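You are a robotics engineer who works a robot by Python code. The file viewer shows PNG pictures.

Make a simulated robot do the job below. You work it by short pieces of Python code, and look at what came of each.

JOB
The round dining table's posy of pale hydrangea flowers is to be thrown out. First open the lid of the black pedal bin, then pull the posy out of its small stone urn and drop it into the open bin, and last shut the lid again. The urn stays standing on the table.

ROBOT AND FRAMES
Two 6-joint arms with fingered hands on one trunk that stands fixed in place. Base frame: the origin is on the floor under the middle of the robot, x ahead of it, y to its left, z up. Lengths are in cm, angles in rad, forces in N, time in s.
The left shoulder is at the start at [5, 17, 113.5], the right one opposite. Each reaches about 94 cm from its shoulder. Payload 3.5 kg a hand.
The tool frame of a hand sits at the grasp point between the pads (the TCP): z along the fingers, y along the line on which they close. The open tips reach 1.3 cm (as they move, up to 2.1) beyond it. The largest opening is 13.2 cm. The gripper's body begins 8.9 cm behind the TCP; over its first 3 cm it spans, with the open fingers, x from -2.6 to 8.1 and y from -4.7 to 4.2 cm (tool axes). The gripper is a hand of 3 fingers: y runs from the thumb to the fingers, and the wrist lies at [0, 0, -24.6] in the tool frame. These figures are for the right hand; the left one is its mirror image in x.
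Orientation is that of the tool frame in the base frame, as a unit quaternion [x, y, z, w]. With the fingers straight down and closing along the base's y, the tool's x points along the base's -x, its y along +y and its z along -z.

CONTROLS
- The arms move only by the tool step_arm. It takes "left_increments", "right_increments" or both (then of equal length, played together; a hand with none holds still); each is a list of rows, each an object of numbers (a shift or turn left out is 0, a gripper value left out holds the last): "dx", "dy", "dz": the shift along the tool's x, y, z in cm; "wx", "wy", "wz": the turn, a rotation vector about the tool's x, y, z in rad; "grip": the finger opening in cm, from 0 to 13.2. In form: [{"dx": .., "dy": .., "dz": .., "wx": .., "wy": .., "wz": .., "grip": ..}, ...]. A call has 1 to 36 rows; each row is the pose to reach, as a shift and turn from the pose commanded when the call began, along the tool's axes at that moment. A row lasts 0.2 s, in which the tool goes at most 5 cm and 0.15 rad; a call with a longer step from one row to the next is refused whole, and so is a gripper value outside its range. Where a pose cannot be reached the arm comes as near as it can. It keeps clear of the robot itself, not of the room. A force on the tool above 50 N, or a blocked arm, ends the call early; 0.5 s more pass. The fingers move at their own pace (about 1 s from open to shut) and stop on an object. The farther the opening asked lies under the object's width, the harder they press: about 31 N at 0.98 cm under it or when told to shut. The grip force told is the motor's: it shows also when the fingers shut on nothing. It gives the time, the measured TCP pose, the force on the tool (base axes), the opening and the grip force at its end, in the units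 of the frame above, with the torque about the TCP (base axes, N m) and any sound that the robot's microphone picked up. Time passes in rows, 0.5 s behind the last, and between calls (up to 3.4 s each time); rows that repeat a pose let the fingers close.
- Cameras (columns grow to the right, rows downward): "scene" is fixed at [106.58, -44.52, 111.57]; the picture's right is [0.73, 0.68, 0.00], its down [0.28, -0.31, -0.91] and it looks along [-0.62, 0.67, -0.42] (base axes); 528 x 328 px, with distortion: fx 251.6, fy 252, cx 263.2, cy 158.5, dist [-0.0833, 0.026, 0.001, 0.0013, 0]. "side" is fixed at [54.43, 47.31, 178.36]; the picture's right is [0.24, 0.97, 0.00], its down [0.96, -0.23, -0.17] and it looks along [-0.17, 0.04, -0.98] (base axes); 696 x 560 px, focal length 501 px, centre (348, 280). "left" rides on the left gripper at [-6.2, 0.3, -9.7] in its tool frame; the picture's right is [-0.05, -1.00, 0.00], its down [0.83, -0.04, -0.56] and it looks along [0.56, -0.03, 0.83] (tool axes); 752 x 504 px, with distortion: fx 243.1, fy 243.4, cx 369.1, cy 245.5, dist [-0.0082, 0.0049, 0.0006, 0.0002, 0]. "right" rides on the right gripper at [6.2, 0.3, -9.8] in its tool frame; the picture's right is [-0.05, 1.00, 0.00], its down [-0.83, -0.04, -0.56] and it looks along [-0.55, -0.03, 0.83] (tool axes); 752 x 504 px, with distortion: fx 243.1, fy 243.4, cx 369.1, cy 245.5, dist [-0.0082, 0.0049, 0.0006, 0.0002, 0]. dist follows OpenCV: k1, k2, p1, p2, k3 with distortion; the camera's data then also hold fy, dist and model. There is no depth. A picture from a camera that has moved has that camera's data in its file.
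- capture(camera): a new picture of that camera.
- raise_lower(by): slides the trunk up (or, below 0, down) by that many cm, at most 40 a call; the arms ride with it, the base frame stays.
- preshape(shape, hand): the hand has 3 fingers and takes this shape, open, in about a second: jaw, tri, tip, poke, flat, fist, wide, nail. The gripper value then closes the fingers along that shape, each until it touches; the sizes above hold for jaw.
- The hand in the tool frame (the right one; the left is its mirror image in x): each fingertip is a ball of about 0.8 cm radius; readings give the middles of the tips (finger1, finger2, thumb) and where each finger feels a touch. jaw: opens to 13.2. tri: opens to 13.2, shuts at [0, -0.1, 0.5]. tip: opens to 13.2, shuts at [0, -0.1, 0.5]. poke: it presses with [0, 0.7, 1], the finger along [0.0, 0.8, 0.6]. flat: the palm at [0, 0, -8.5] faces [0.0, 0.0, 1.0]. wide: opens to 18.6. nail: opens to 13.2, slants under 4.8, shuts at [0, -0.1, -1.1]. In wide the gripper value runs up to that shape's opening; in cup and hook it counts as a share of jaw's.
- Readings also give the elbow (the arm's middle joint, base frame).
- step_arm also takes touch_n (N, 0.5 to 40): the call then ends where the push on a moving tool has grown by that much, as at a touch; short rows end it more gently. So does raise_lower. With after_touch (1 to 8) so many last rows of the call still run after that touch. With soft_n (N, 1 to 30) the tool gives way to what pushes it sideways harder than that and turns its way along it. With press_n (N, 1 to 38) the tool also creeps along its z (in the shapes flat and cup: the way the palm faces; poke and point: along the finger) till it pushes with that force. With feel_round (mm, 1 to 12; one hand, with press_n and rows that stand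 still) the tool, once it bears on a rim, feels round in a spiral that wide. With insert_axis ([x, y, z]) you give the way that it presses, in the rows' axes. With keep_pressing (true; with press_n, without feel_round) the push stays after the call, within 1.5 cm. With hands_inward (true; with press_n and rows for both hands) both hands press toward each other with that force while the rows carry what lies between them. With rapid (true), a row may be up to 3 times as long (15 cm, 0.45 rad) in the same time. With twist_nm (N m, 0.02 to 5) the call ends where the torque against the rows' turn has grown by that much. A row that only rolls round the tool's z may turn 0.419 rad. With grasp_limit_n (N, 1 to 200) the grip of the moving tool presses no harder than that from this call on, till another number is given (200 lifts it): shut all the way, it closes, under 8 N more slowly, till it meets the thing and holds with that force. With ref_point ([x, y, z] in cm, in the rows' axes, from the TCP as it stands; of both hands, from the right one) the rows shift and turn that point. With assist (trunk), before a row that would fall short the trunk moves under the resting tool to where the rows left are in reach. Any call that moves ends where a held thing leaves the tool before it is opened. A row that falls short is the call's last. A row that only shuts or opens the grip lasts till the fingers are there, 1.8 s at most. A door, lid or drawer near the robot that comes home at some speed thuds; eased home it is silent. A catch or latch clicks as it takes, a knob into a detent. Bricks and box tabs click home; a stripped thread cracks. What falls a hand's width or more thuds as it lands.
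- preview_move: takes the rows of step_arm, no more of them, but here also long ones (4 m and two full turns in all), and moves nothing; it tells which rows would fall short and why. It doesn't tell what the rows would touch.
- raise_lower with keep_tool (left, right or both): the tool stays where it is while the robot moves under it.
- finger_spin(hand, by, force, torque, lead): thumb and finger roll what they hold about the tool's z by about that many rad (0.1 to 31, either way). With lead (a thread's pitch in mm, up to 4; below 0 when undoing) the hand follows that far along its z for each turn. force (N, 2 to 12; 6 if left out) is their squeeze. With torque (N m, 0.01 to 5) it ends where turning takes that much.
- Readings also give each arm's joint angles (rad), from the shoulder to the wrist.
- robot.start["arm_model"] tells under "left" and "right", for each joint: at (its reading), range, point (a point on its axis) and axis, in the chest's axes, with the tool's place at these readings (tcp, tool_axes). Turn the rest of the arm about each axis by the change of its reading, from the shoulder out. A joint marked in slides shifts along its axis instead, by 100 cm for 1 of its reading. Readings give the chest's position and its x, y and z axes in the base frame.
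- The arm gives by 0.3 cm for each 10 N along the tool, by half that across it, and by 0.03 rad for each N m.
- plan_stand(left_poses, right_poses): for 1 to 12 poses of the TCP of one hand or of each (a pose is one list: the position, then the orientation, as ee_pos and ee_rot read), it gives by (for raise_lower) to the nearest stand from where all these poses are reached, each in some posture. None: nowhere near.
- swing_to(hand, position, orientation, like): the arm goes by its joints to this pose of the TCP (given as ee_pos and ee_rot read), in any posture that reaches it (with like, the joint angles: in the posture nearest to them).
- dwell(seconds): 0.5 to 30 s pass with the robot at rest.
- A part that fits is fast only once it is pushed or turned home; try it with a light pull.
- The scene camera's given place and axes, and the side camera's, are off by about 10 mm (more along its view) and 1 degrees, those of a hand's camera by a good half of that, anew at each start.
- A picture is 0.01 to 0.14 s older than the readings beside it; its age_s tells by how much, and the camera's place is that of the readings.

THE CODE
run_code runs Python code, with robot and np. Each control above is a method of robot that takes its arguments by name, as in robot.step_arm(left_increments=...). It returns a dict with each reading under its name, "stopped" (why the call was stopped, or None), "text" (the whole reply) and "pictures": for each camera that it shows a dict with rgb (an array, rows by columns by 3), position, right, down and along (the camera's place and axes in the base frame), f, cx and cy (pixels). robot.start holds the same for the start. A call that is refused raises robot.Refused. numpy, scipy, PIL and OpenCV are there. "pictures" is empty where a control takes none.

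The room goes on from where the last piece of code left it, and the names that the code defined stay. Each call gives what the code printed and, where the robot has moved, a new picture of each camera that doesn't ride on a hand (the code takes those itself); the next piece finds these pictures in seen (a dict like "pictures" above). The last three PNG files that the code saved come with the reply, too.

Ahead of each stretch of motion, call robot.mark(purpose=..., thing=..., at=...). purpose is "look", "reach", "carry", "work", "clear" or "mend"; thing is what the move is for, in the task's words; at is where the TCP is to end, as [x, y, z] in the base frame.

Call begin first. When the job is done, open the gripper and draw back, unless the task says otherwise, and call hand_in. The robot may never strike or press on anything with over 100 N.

Request:
begin()

```text
The code runs in /workdir/runs/start0.
t: 0.0
left_ee_pos: [50.13, 44.4, 113.8]
left_ee_rot: [0.0, 1.0, 0.001, 0.002]
left_ft_force: [-0.1, -0.7, -0.3]
left_torque: [-0.05, 0.01, 0.0]
left_gripper_width: 13.18
left_grip_force: 0.1
left_shape: jaw
left_fingertips: [[-1.24, 7.39, 0.55], [1.16, 7.36, 0.5], [0.01, -7.5, 0.39]]
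left_joint angles: [0.546, 2.014, 0.0, 0.164, 0.0, -2.011, 1.025]
left_elbow: [42.6, 39.58, 134.13]
right_ee_pos: [66.73, -5.76, 112.55]
right_ee_rot: [0.0, 1.0, -0.001, 0.001]
right_ft_force: [0.2, -0.8, -0.7]
right_torque: [-0.01, 0.01, -0.01]
right_gripper_width: 13.21
right_grip_force: 0.1
right_shape: jaw
right_fingertips: [[1.26, 7.4, 0.51], [-1.22, 7.42, 0.46], [0.0, -7.44, 0.42]]
right_joint angles: [-0.18, 1.934, 0.0, 0.251, 0.0, -1.934, -1.391]
right_elbow: [57.24, -7.66, 133.86]
trunk travel left (down, up): [-62.0, 9.0]
chest position: [0.12, 0.08, 113.29]
chest axes: [[1.0, 0.0, -0.0002], [0.0, 1.0, -0.0005], [0.0002, 0.0005, 1.0]]
at 0 s; pictures: scene, side
```

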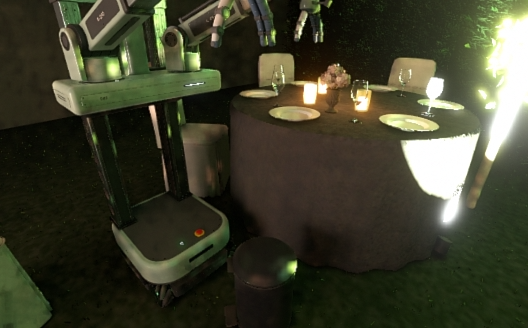

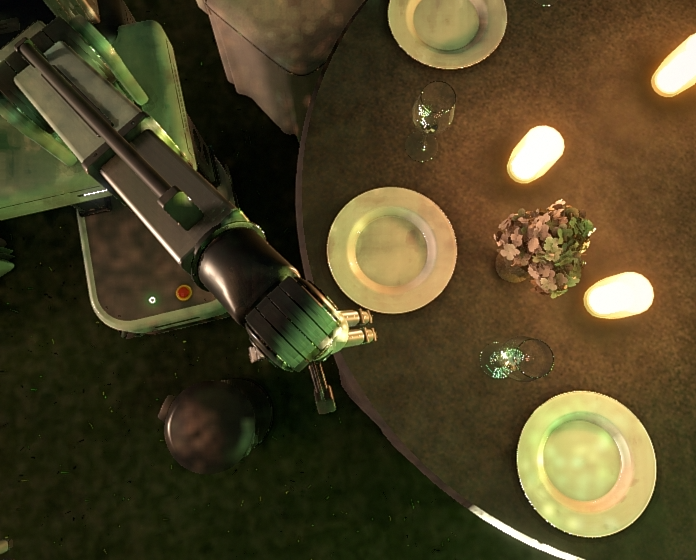

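```python
import numpy as np, cv2
from PIL import Image
print(robot.start.keys())
for k,v in robot.start['pictures'].items():
    print(k,{a:(b if a!='rgb' else b.shape) for a,b in v.items()})
print(robot.start['arm_model'])
def gam(rgb,g=0.5):
    return (255*(rgb/255.0)**g).astype(np.uint8)
def save(name,rgb,box=None,s=3,g=1.0):
    if box: x0,y0,x1,y1=box; rgb=rgb[y0:y1,x0:x1]
    Image.fromarray(cv2.resize(gam(rgb,g),None,fx=s,fy=s,interpolation=cv2.INTER_CUBIC)).save(name)
P0=robot.start['pictures']
save('a.png',P0['scene']['rgb'],None,3,0.55)
L0=robot.capture(camera='left'); R0=robot.capture(camera='right')
print(L0.keys())
save('l.png',L0['pictures']['left']['rgb'],None,2,0.6)
save('r.png',R0['pictures']['right']['rgb'],None,2,0.6)
```

```text
dict_keys(['stopped', 'text', 't', 'left_ee_pos', 'left_ee_rot', 'left_ft_force', 'left_torque', 'left_gripper_width', 'left_grip_force', 'left_shape', 'left_fingertips', 'left_joint angles', 'left_elbow', 'right_ee_pos', 'right_ee_rot', 'right_ft_force', 'right_torque', 'right_gripper_width', 'right_grip_force', 'right_shape', 'right_fingertips', 'right_joint angles', 'right_elbow', 'trunk travel left (down, up)', 'chest position', 'chest axes', 'pictures', 'arm_model'])
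scene {'position': array([106.58, -44.52, 111.57]), 'right': array([0.734 , 0.6791, 0.    ]), 'down': array([ 0.2828, -0.3057, -0.9092]), 'along': array([-0.6174,  0.6674, -0.4165]), 'f': 251.6, 'cx': 263.2, 'cy': 158.5, 'fy': 252.0, 'dist': array([-0.0833,  0.026 ,  0.001 ,  0.0013,  0.    ]), 'model': 'radial', 'age_s': 0.119, 'rgb': (328, 528, 3)}
right {'position': array([ 60.58,  -5.51, 122.33]), 'right': array([ 5.280e-02,  9.987e-01, -9.000e-04]), 'down': array([ 0.8311, -0.0435,  0.5545]), 'along': array([ 0.5536, -0.0301, -0.8322]), 'f': 243.1, 'cx': 369.1, 'cy': 245.5, 'fy': 243.4, 'dist': array([-0.0082,  0.0049,  0.0006,  0.0002,  0.    ]), 'model': 'radial', 'age_s': 0.114, 'rgb': (504, 752, 3)}
left {'position': array([ 56.32,  44.9 , 123.42]), 'right': array([ 0.0514, -0.9986, -0.0012]), 'down': array([-0.8321, -0.0434,  0.553 ]), 'along': array([-0.5523, -0.0274, -0.8331]), 'f': 243.1, 'cx': 369.1, 'cy': 245.5, 'fy': 243.4, 'dist': array([-0.0082,  0.0049,  0.0006,  0.0002,  0.    ]), 'model': 'radial', 'age_s': 0.117, 'rgb': (504, 752, 3)}
side {'position': array([ 54.43,  47.31, 178.36]), 'right': array([0.2383, 0.9712, 0.    ]), 'down': array([ 0.9566, -0.2347, -0.1724]), 'along': array([-0.1675,  0.0411, -0.985 ]), 'f': 501.0, 'cx': 348.0, 'cy': 280.0, 'age_s': 0.118, 'rgb': (560, 696, 3)}
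{'left': {'at': [0.54576, 2.01341, 0.0, 0.16354, 0.0, -2.0101, 1.02503], 'range': [[-1.8675, 1.8675], [0.66323, 2.40855], [0.0, 0.0], [0.0, 0.27925], [-2.86234, 2.86234], [-2.00713, 2.00713], [-3.00197, 3.00197]], 'point': [[4.98, 16.95, -12.92], [4.98, 16.95, 0.08], [28.15, 31.01, 12.94], [42.33, 39.62, 20.81], [42.33, 39.62, 20.81], [50.05, 44.31, 25.1], [50.07, 44.32, 18.6]], 'axis': [[-0.0002, -0.0005, 1.0], [0.519, -0.8548, -0.0003], [0.0, 0.0, 0.0], [0.7723, 0.4688, 0.4286], [-0.7723, -0.4688, -0.4286], [0.519, -0.8548, -0.0003], [-0.003, -0.0022, 1.0]], 'slides': [False, False, False, True, False, False, False], 'tcp': [50.13, 44.36, 0.46], 'tool_axes': [[-1.0, 0.0, -0.003], [0.0, 1.0, 0.0022], [0.003, 0.0022, -1.0]]}, 'right': {'at': [-0.17925, 1.93382, 0.0, 0.2508, -0.00017, -1.93382, -1.39173], 'range': [[-1.8675, 1.8675], [0.66323, 2.40855], [0.0, 0.0], [0.0, 0.27925], [-2.86234, 2.86234], [-2.00713, 2.00713], [-3.00197, 3.00197]], 'point': [[4.98, -17.05, -12.94], [4.98, -17.05, 0.06], [32.57, -12.06, 10.73], [57.47, -7.55, 20.35], [57.47, -7.55, 20.35], [66.67, -5.89, 23.9], [66.67, -5.88, 17.4]], 'axis': [[0.0002, 0.0005, -1.0], [0.1782, -0.984, -0.0004], [0.0, 0.0, 0.0], [0.9198, 0.1665, 0.3554], [0.9198, 0.1665, 0.3554], [0.1782, -0.984, -0.0003], [0.0003, 0.0004, -1.0]], 'slides': [False, False, False, True, False, False, False], 'tcp': [66.68, -5.88, -0.73], 'tool_axes': [[-1.0, 0.0, -0.0003], [0.0, 1.0, 0.0004], [0.0003, 0.0004, -1.0]]}}
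dict_keys(['stopped', 'text', 'taken', 'pictures'])
at 0 s; pictures: a.png, l.png, r.png
```

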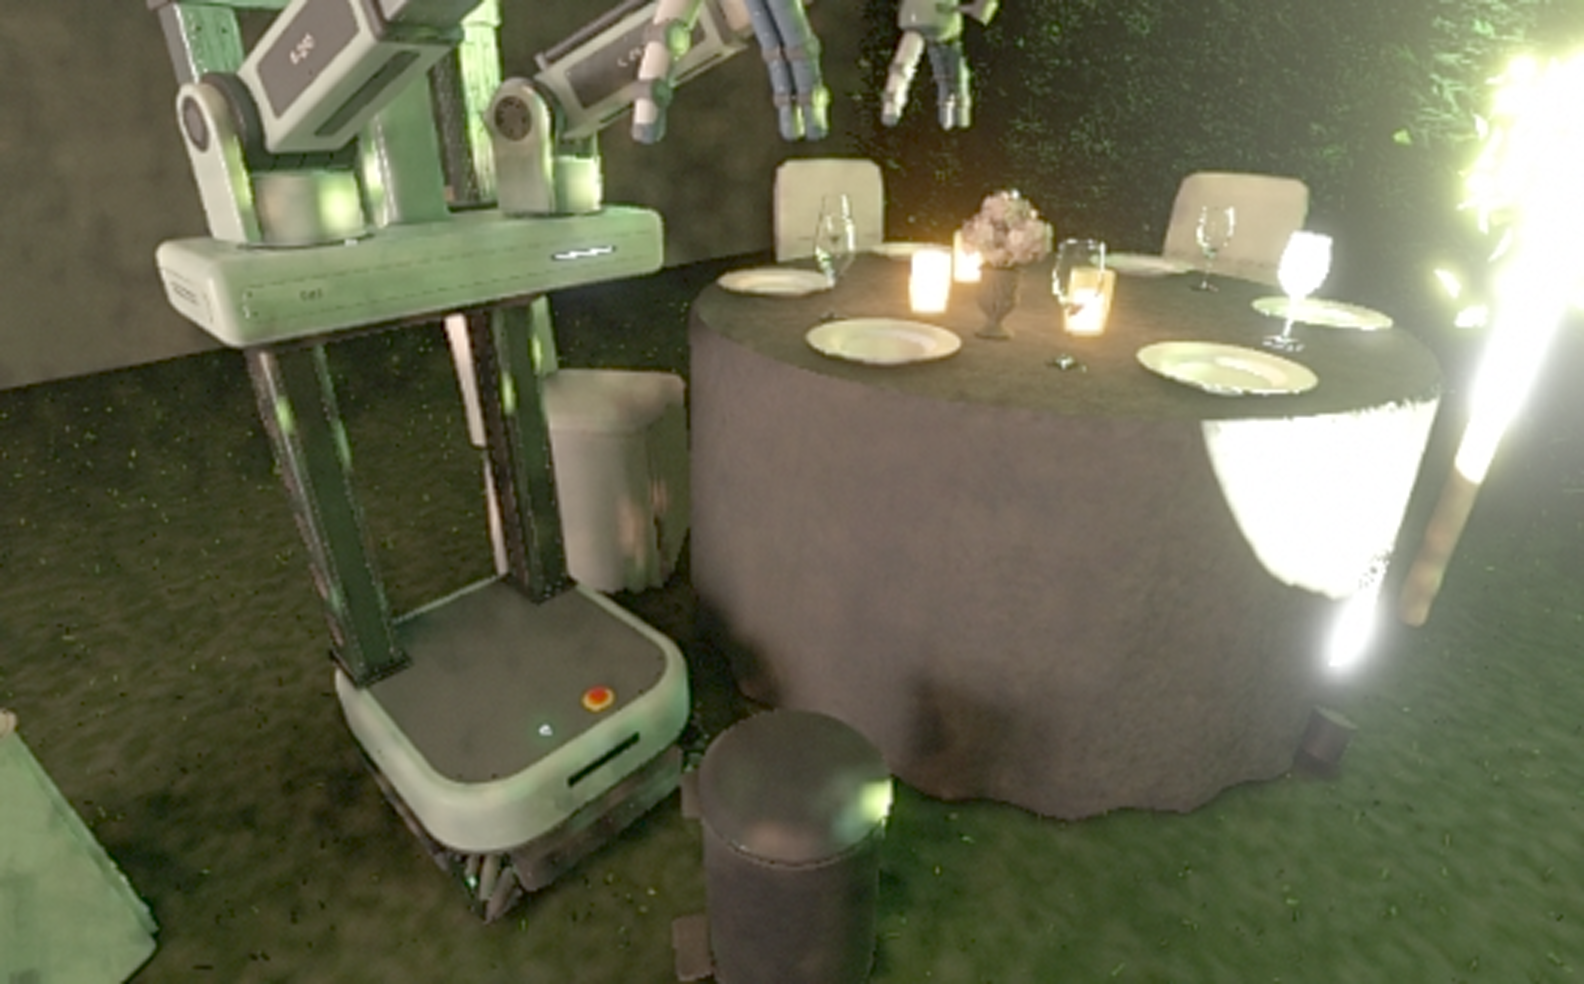

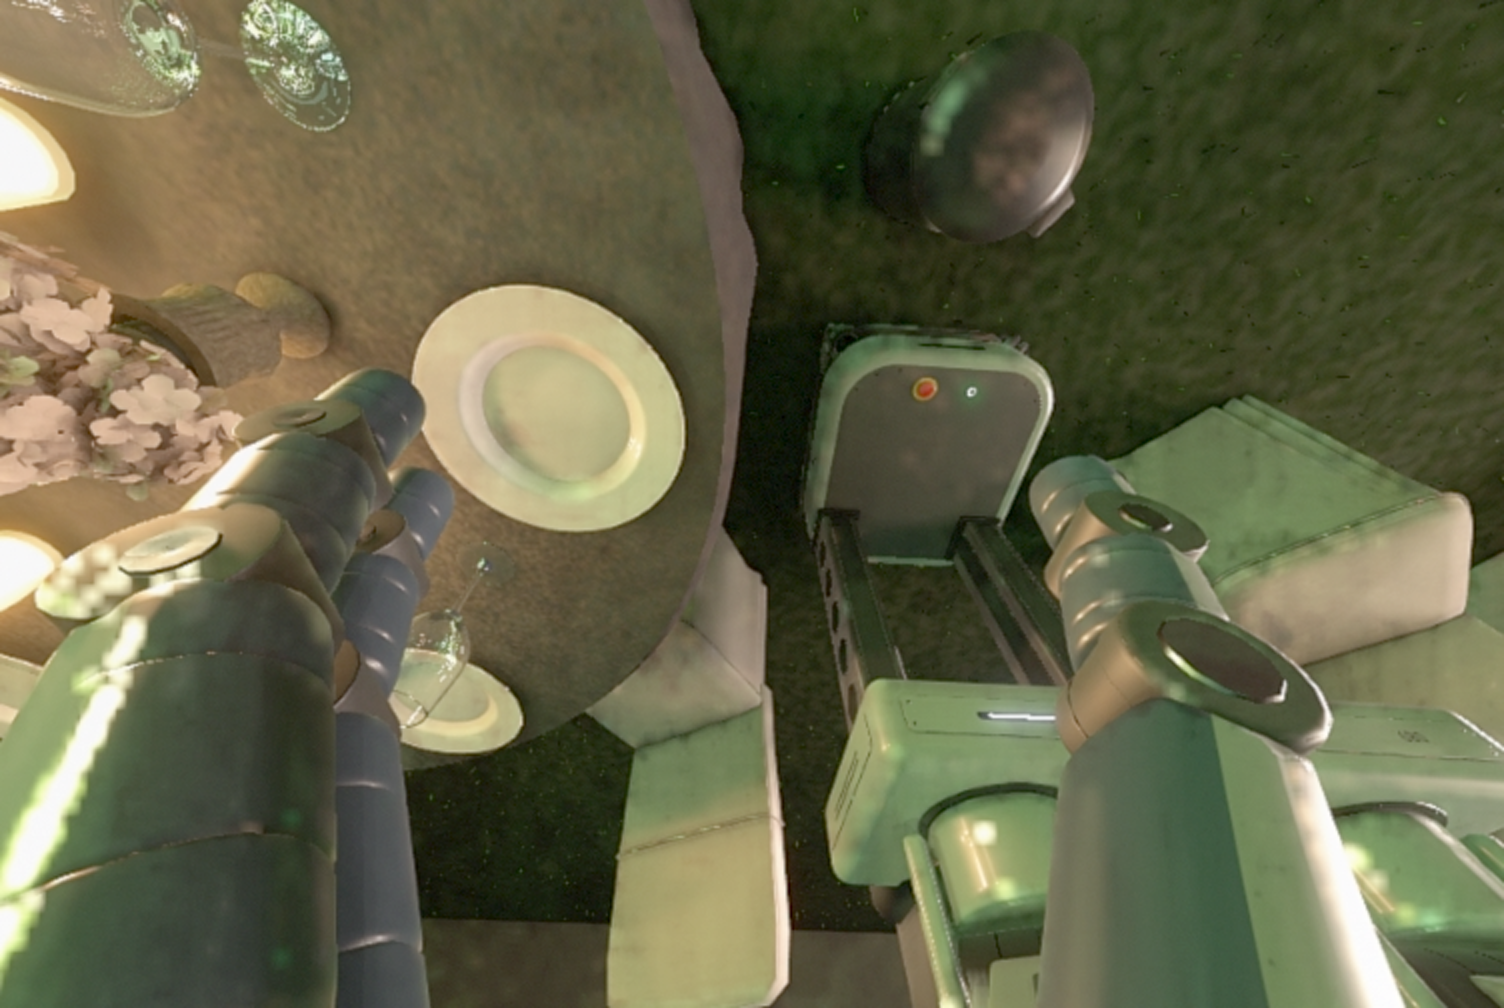

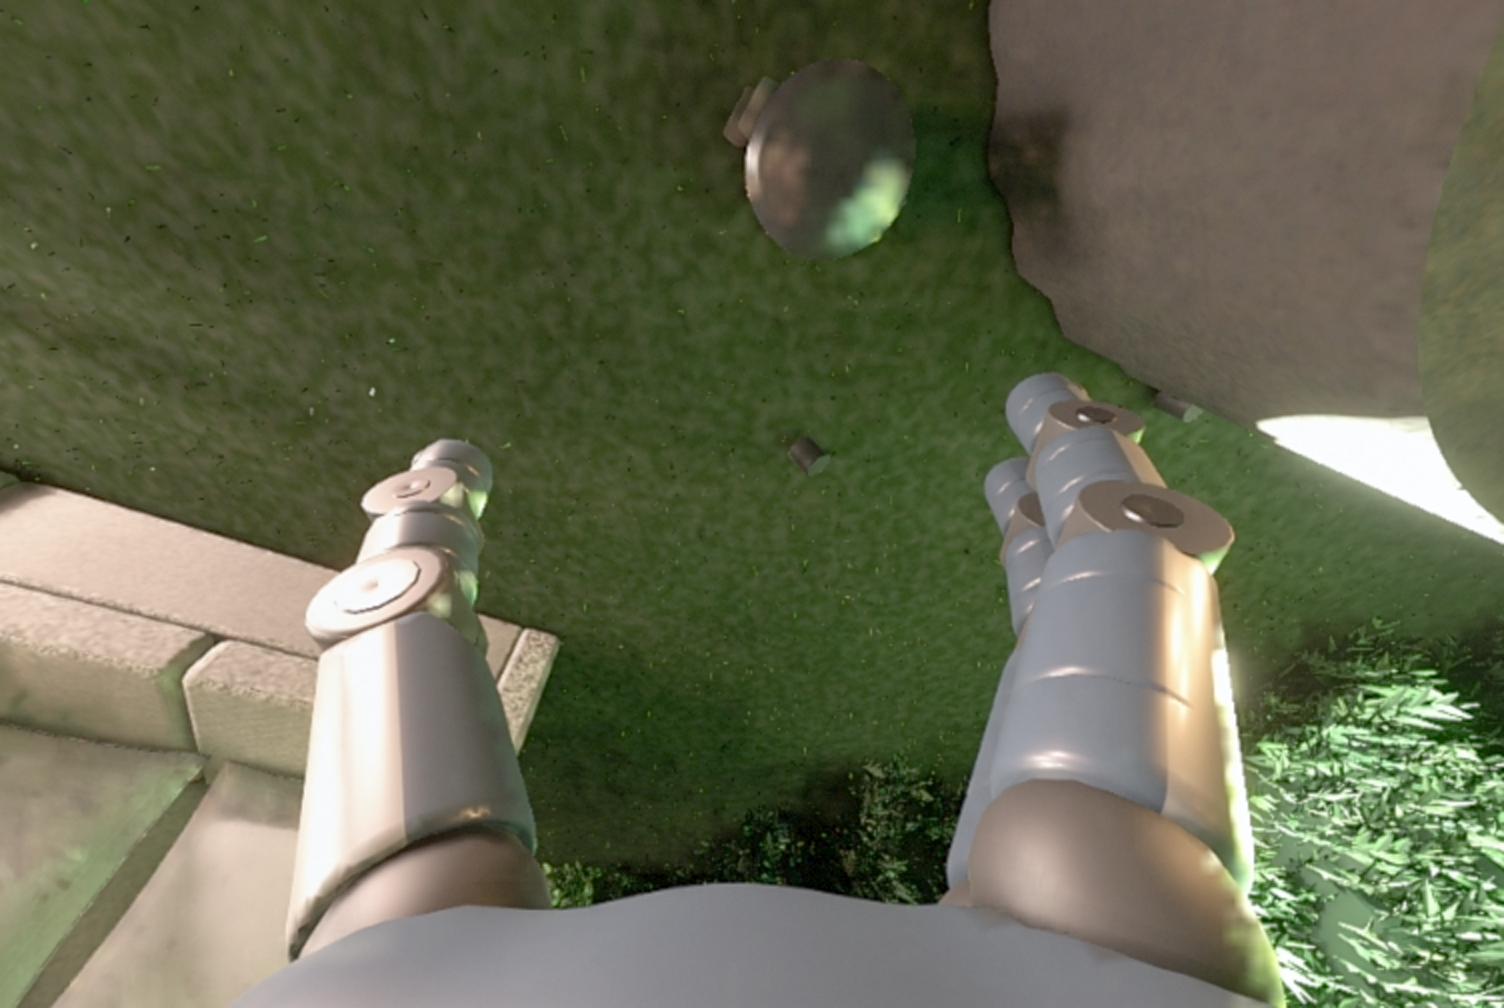

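```python
from scipy.spatial.transform import Rotation as Rot
from scipy.optimize import least_squares
def ray(p,u,v):
    K=np.array([[p['f'],0,p['cx']],[0,p.get('fy',p['f']),p['cy']],[0,0,1.]])
    d=p.get('dist',np.zeros(5))
    xy=cv2.undistortPointsIter(np.array([[[u,v]]],float),K,np.array(d,float),None,None,(3,100,1e-9))[0,0]
    r=xy[0]*np.array(p['right'])+xy[1]*np.array(p['down'])+np.array(p['along'])
    return np.array(p['position'],float),r/np.linalg.norm(r)
def proj(p,X):
    X=np.atleast_2d(X)-np.array(p['position'])
    C=np.stack([X@p['right'],X@p['down'],X@p['along']],1)
    K=np.array([[p['f'],0,p['cx']],[0,p.get('fy',p['f']),p['cy']],[0,0,1.]])
    return cv2.projectPoints(C.astype(float),np.zeros(3),np.zeros(3),K,np.array(p.get('dist',np.zeros(5)),float))[0][:,0]
def atz(p,u,v,z):
    o,r=ray(p,u,v); return o+r*(z-o[2])/r[2]
def tri(*obs):
    A=np.zeros((3,3));b=np.zeros(3);rs=[]
    for p,u,v in obs:
        o,r=ray(p,u,v);M=np.eye(3)-np.outer(r,r);A+=M;b+=M@o;rs.append((o,M))
    X=np.linalg.solve(A,b)
    return X,[round(float(np.linalg.norm(M@(X-o))),2) for o,M in rs]
def zoom(name,p,box,s=6,g=0.6,step=10,pts=None,gain=1.0):
    x0,y0,x1,y1=box
    rgb=p['rgb'][y0:y1,x0:x1]
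    rgb=np.clip(rgb.astype(float)*gain,0,255)
    im=cv2.resize(gam(rgb,g),None,fx=s,fy=s,interpolation=cv2.INTER_CUBIC)
    im=np.ascontiguousarray(im)
    for x in range((x0//step+1)*step,x1,step):
        X=int((x-x0+.5)*s); cv2.line(im,(X,0),(X,8),(255,255,0),1); cv2.putText(im,str(x),(X-12,20),0,0.38,(255,255,0),1)
    for y in range((y0//step+1)*step,y1,step):
        Y=int((y-y0+.5)*s); cv2.line(im,(0,Y),(8,Y),(255,255,0),1); cv2.putText(im,str(y),(10,Y+4),0,0.38,(255,255,0),1)
    if pts is not None:
        for q in proj(p,np.array(pts)):
            if np.all(np.abs(q)<5000): cv2.circle(im,(int((q[0]-x0+.5)*s),int((q[1]-y0+.5)*s)),2,(255,0,0),-1)
    Image.fromarray(im).save(name)
def avg(cam,n=6):
    ps=[robot.capture(camera=cam)['pictures'][cam] for i in range(n)]
    p=dict(ps[-1]); p['rgb']=np.mean([q['rgb'].astype(float) for q in ps],0); return p
S0=avg('scene');D0=avg('side');L0=avg('left');R0=avg('right')
zoom('a.png',S0,(205,220,325,328),9,0.55,gain=2.5)
zoom('b.png',D0,(140,360,290,490),7,0.55,gain=2.5)
zoom('c.png',R0,(345,15,475,140),8,0.6,gain=1.5)
```

```text
at 0 s; pictures: a.png, b.png, c.png
```

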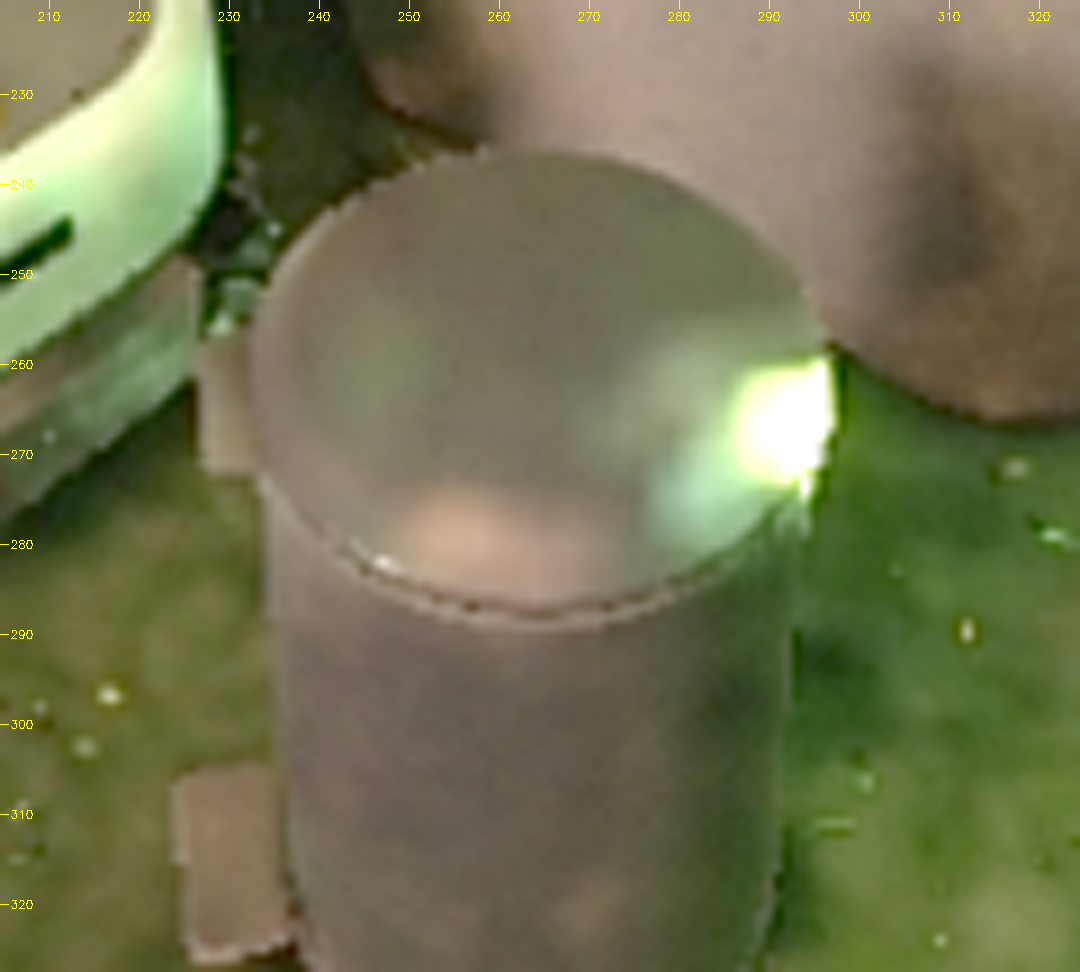

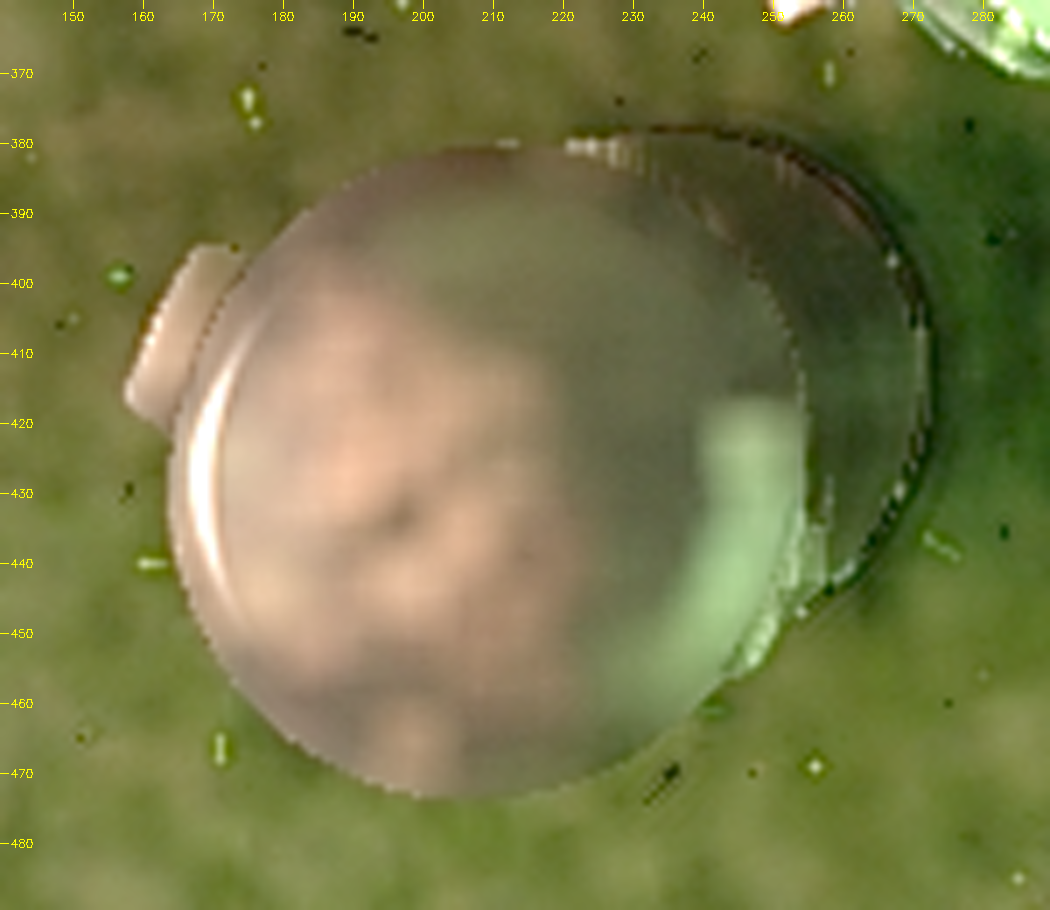

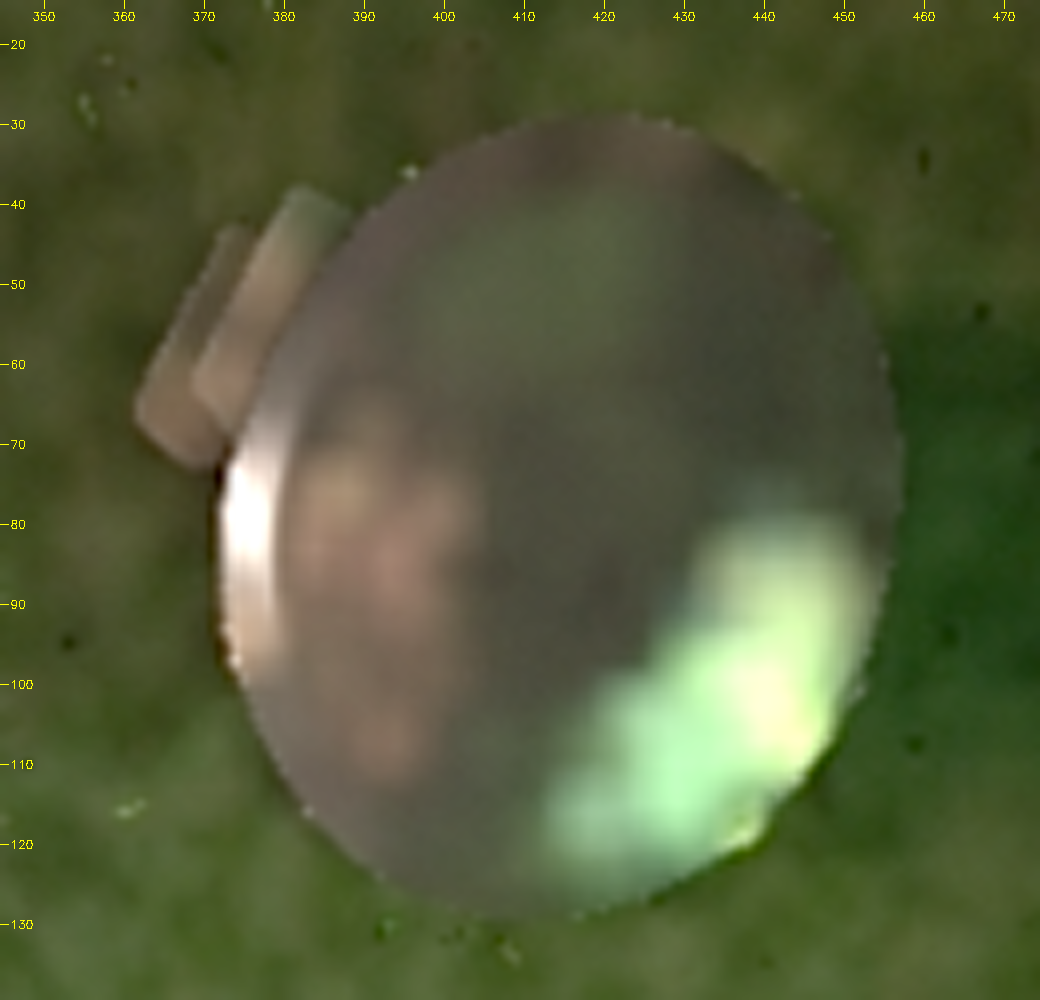

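```python
zoom('a.png',L0,(420,5,560,130),8,0.55,gain=2.0)
def px(box,s,X,Y): return (box[0]+X/s-.5, box[1]+Y/s-.5)
bs=(205,220);bd=(140,360);br=(345,15)
lidS=[px(bs,9,*q) for q in [(252,370),(290,250),(400,175),(540,148),(700,195),(800,290),(835,400),(790,505),(690,575),(540,612),(400,575),(290,490)]]
lidD=[px(bd,7,*q) for q in [(168,490),(215,310),(330,195),(490,147),(720,235),(803,380),(780,600),(690,715),(560,785),(440,797),(300,745),(205,640)]]
lidR=[px(br,8,*q) for q in [(220,560),(270,370),(380,210),(500,130),(620,114),(770,175),(870,320),(905,480),(865,690),(760,840),(550,920),(380,880),(270,750)]]
def res(x):
    out=[]
    for p,L in ((S0,lidS),(D0,lidD),(R0,lidR)):
        for u,v in L:
            q=atz(p,u,v,x[2]); out.append(np.hypot(*(q[:2]-x[:2]))-x[3])
    return out
f=least_squares(res,[60,0,30,13]);print(f.x,np.round(f.fun,1))
for p,L in ((S0,lidS),(D0,lidD),(R0,lidR)):
  for z in (28,30,32):
    Q=np.array([atz(p,u,v,z) for u,v in L]); g=least_squares(lambda x:np.hypot(*(Q[:,:2]-x[:2]).T)-x[2],[60,0,13]);print(z,g.x.round(2),np.std(g.fun).round(2))
print('tab far corner',tri((S0,*px(bs,9,203,340)),(D0,*px(bd,7,195,246)),(R0,*px(br,8,297,185))))
print('tab near corner',tri((S0,*px(bs,9,200,470)),(D0,*px(bd,7,122,400)),(R0,*px(br,8,188,385))))
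print('pedal far',tri((S0,*px(bs,9,172,780)),(R0,*px(br,8,228,226))))
print('pedal near',tri((S0,*px(bs,9,185,955)),(R0,*px(br,8,132,412))))
```

```text
[60.6837822   7.13040312 38.67625054 12.14338027] [ 0.7  1.1  0.7  0.3 -0.8 -1.3 -0.8 -0.5 -0.3  0.4  0.4  0.7 -0.   0.1
  0.1  0.1  0.3  0.5  0.4  0.1 -0.1 -0.2 -0.2 -0.1 -0.2 -0.9 -0.9 -0.8
 -0.7 -0.5 -0.2  0.2  0.8  1.1  0.4  0.3 -0.2]
28 [53.16 13.91 13.97] 0.27
30 [54.44 12.51 13.63] 0.26
32 [55.72 11.11 13.3 ] 0.25
28 [61.04  4.3  13.18] 0.12
30 [60.95  4.87 13.01] 0.11
32 [60.86  5.45 12.83] 0.11
28 [61.52  9.24 13.64] 0.18
30 [61.5   8.93 13.35] 0.17
32 [61.48  8.61 13.06] 0.17
tab far corner (array([49.88359363, -2.21005614, 38.80992992]), [0.75, 0.18, 0.81])
tab near corner (array([54.85013026, -6.22801658, 38.37005604]), [1.03, 0.19, 0.97])
pedal far (array([47.69040784, -4.43581106, 10.12438147]), [1.08, 1.08])
pedal near (array([54.13789715, -9.18334616,  9.12044477]), [1.03, 1.03])
at 0 s; pictures: a.png
```

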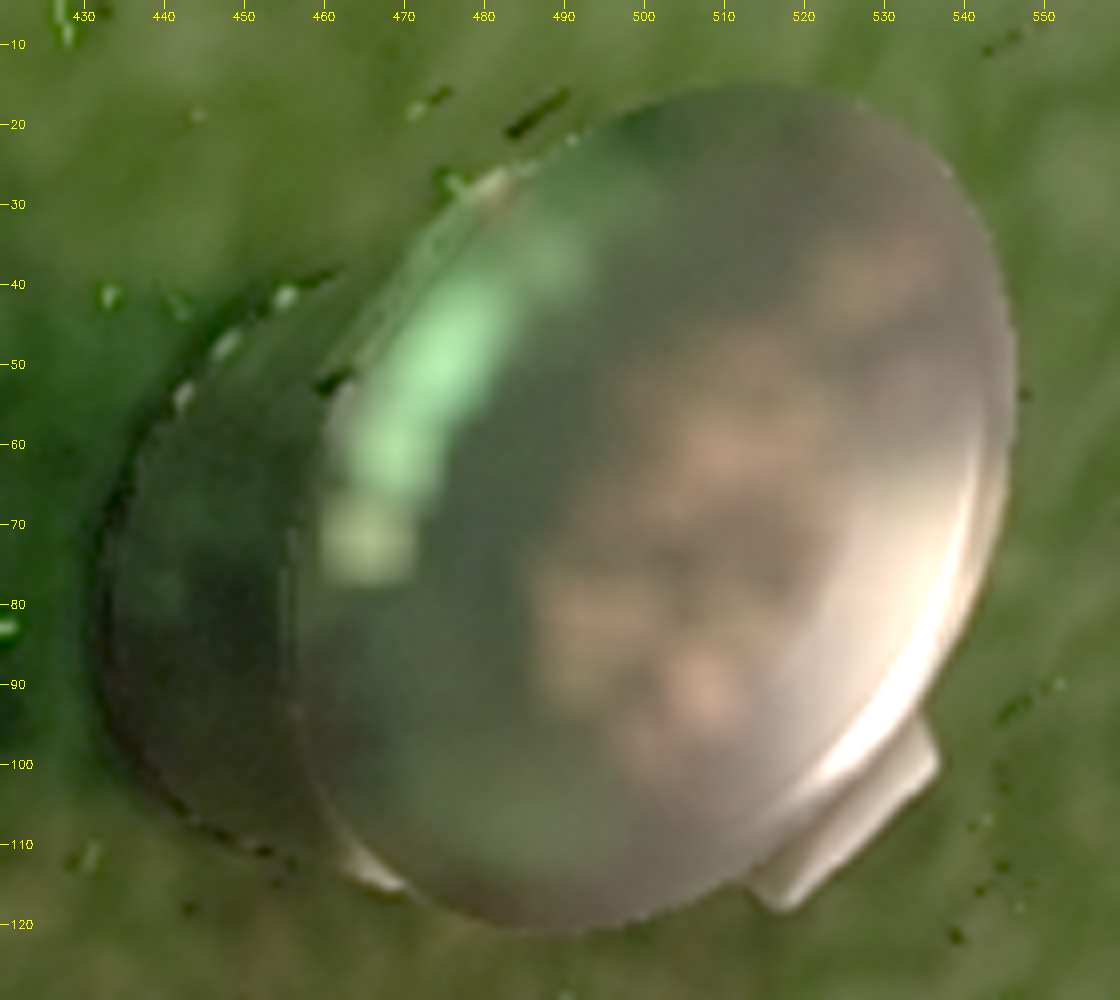

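```python
zoom('a.png',S0,(295,50,385,130),12,0.7)
zoom('b.png',D0,(470,180,620,320),7,0.7)
zoom('c.png',L0,(0,90,200,290),5,0.8)
```

```text
at 0 s; pictures: a.png, b.png, c.png
```

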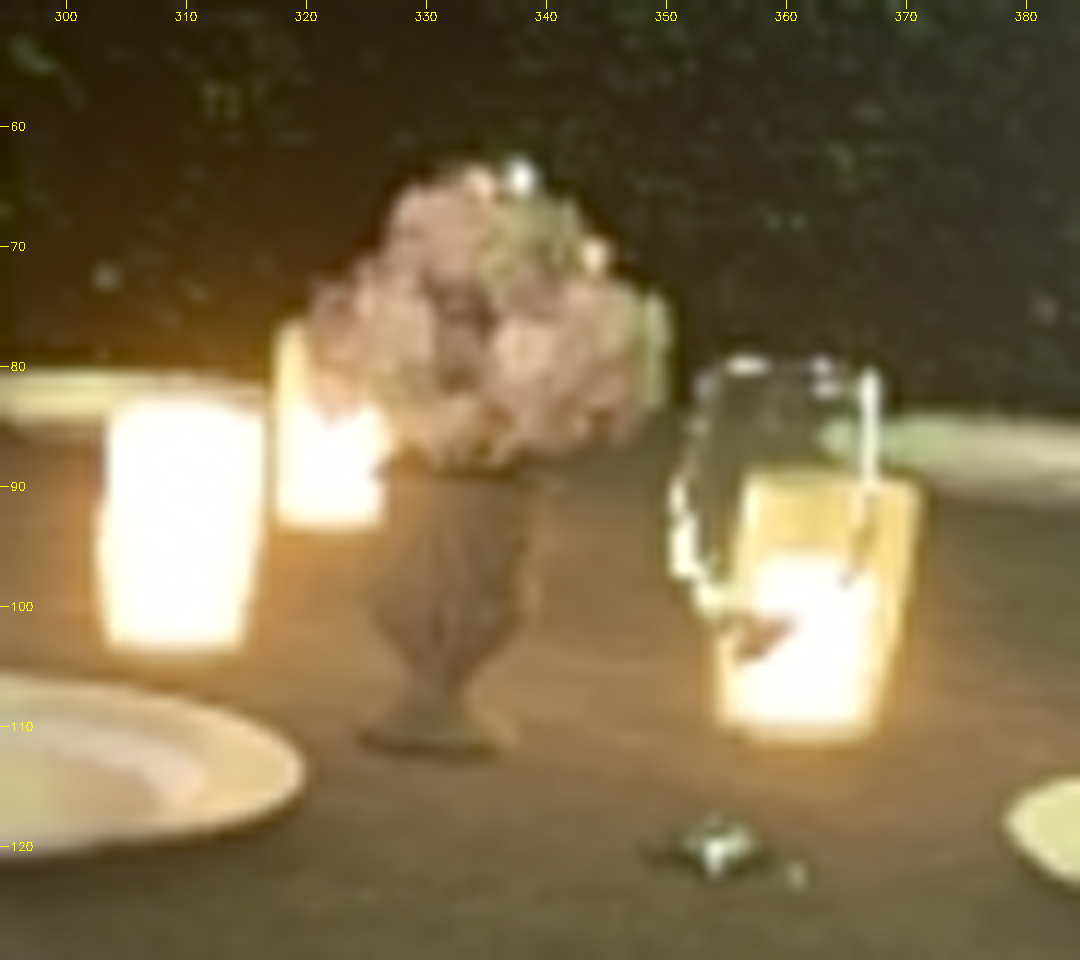

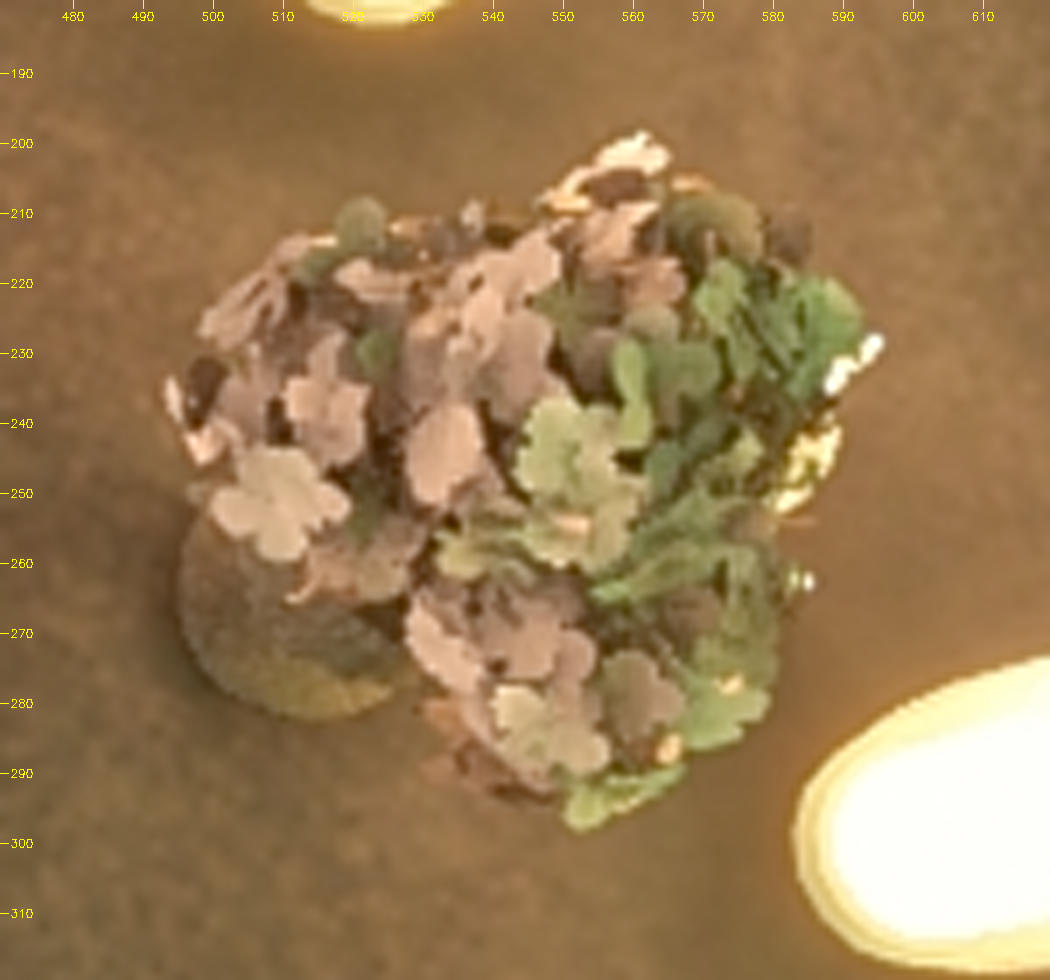

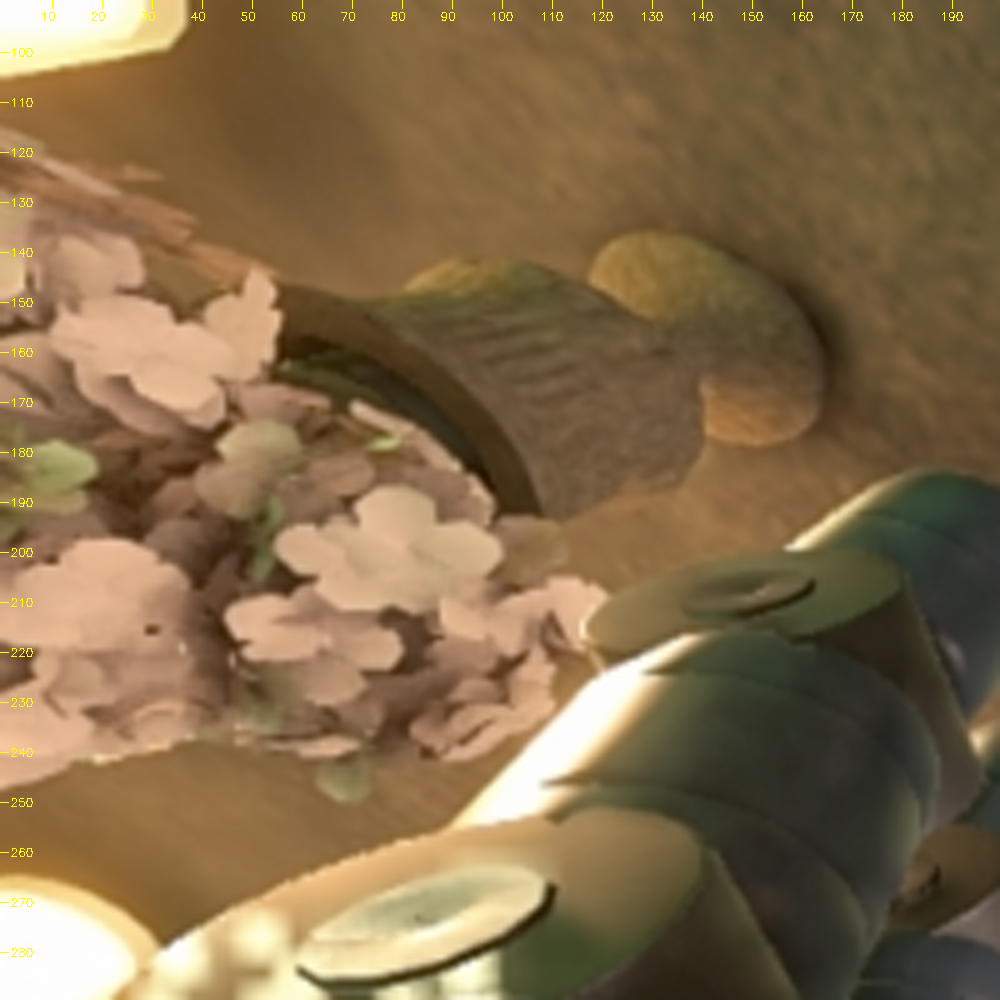

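```python
zoom('a.png',S0,(130,60,450,260),5,0.7,step=20)
zoom('b.png',D0,(100,60,696,560),2,0.8,step=20)
zoom('c.png',L0,(0,0,560,400),3,0.8,step=20)
print(tri((S0,331,110.3),(D0,513.5,264.5),(L0,141,157)))
print(tri((S0,335,70),(D0,556,242)))
```

```text
(array([41.89663111, 84.81017968, 77.94750651]), [2.17, 0.52, 1.65])
(array([41.6393067 , 83.90650812, 99.69375058]), [1.58, 1.58])
at 0 s; pictures: a.png, b.png, c.png
```

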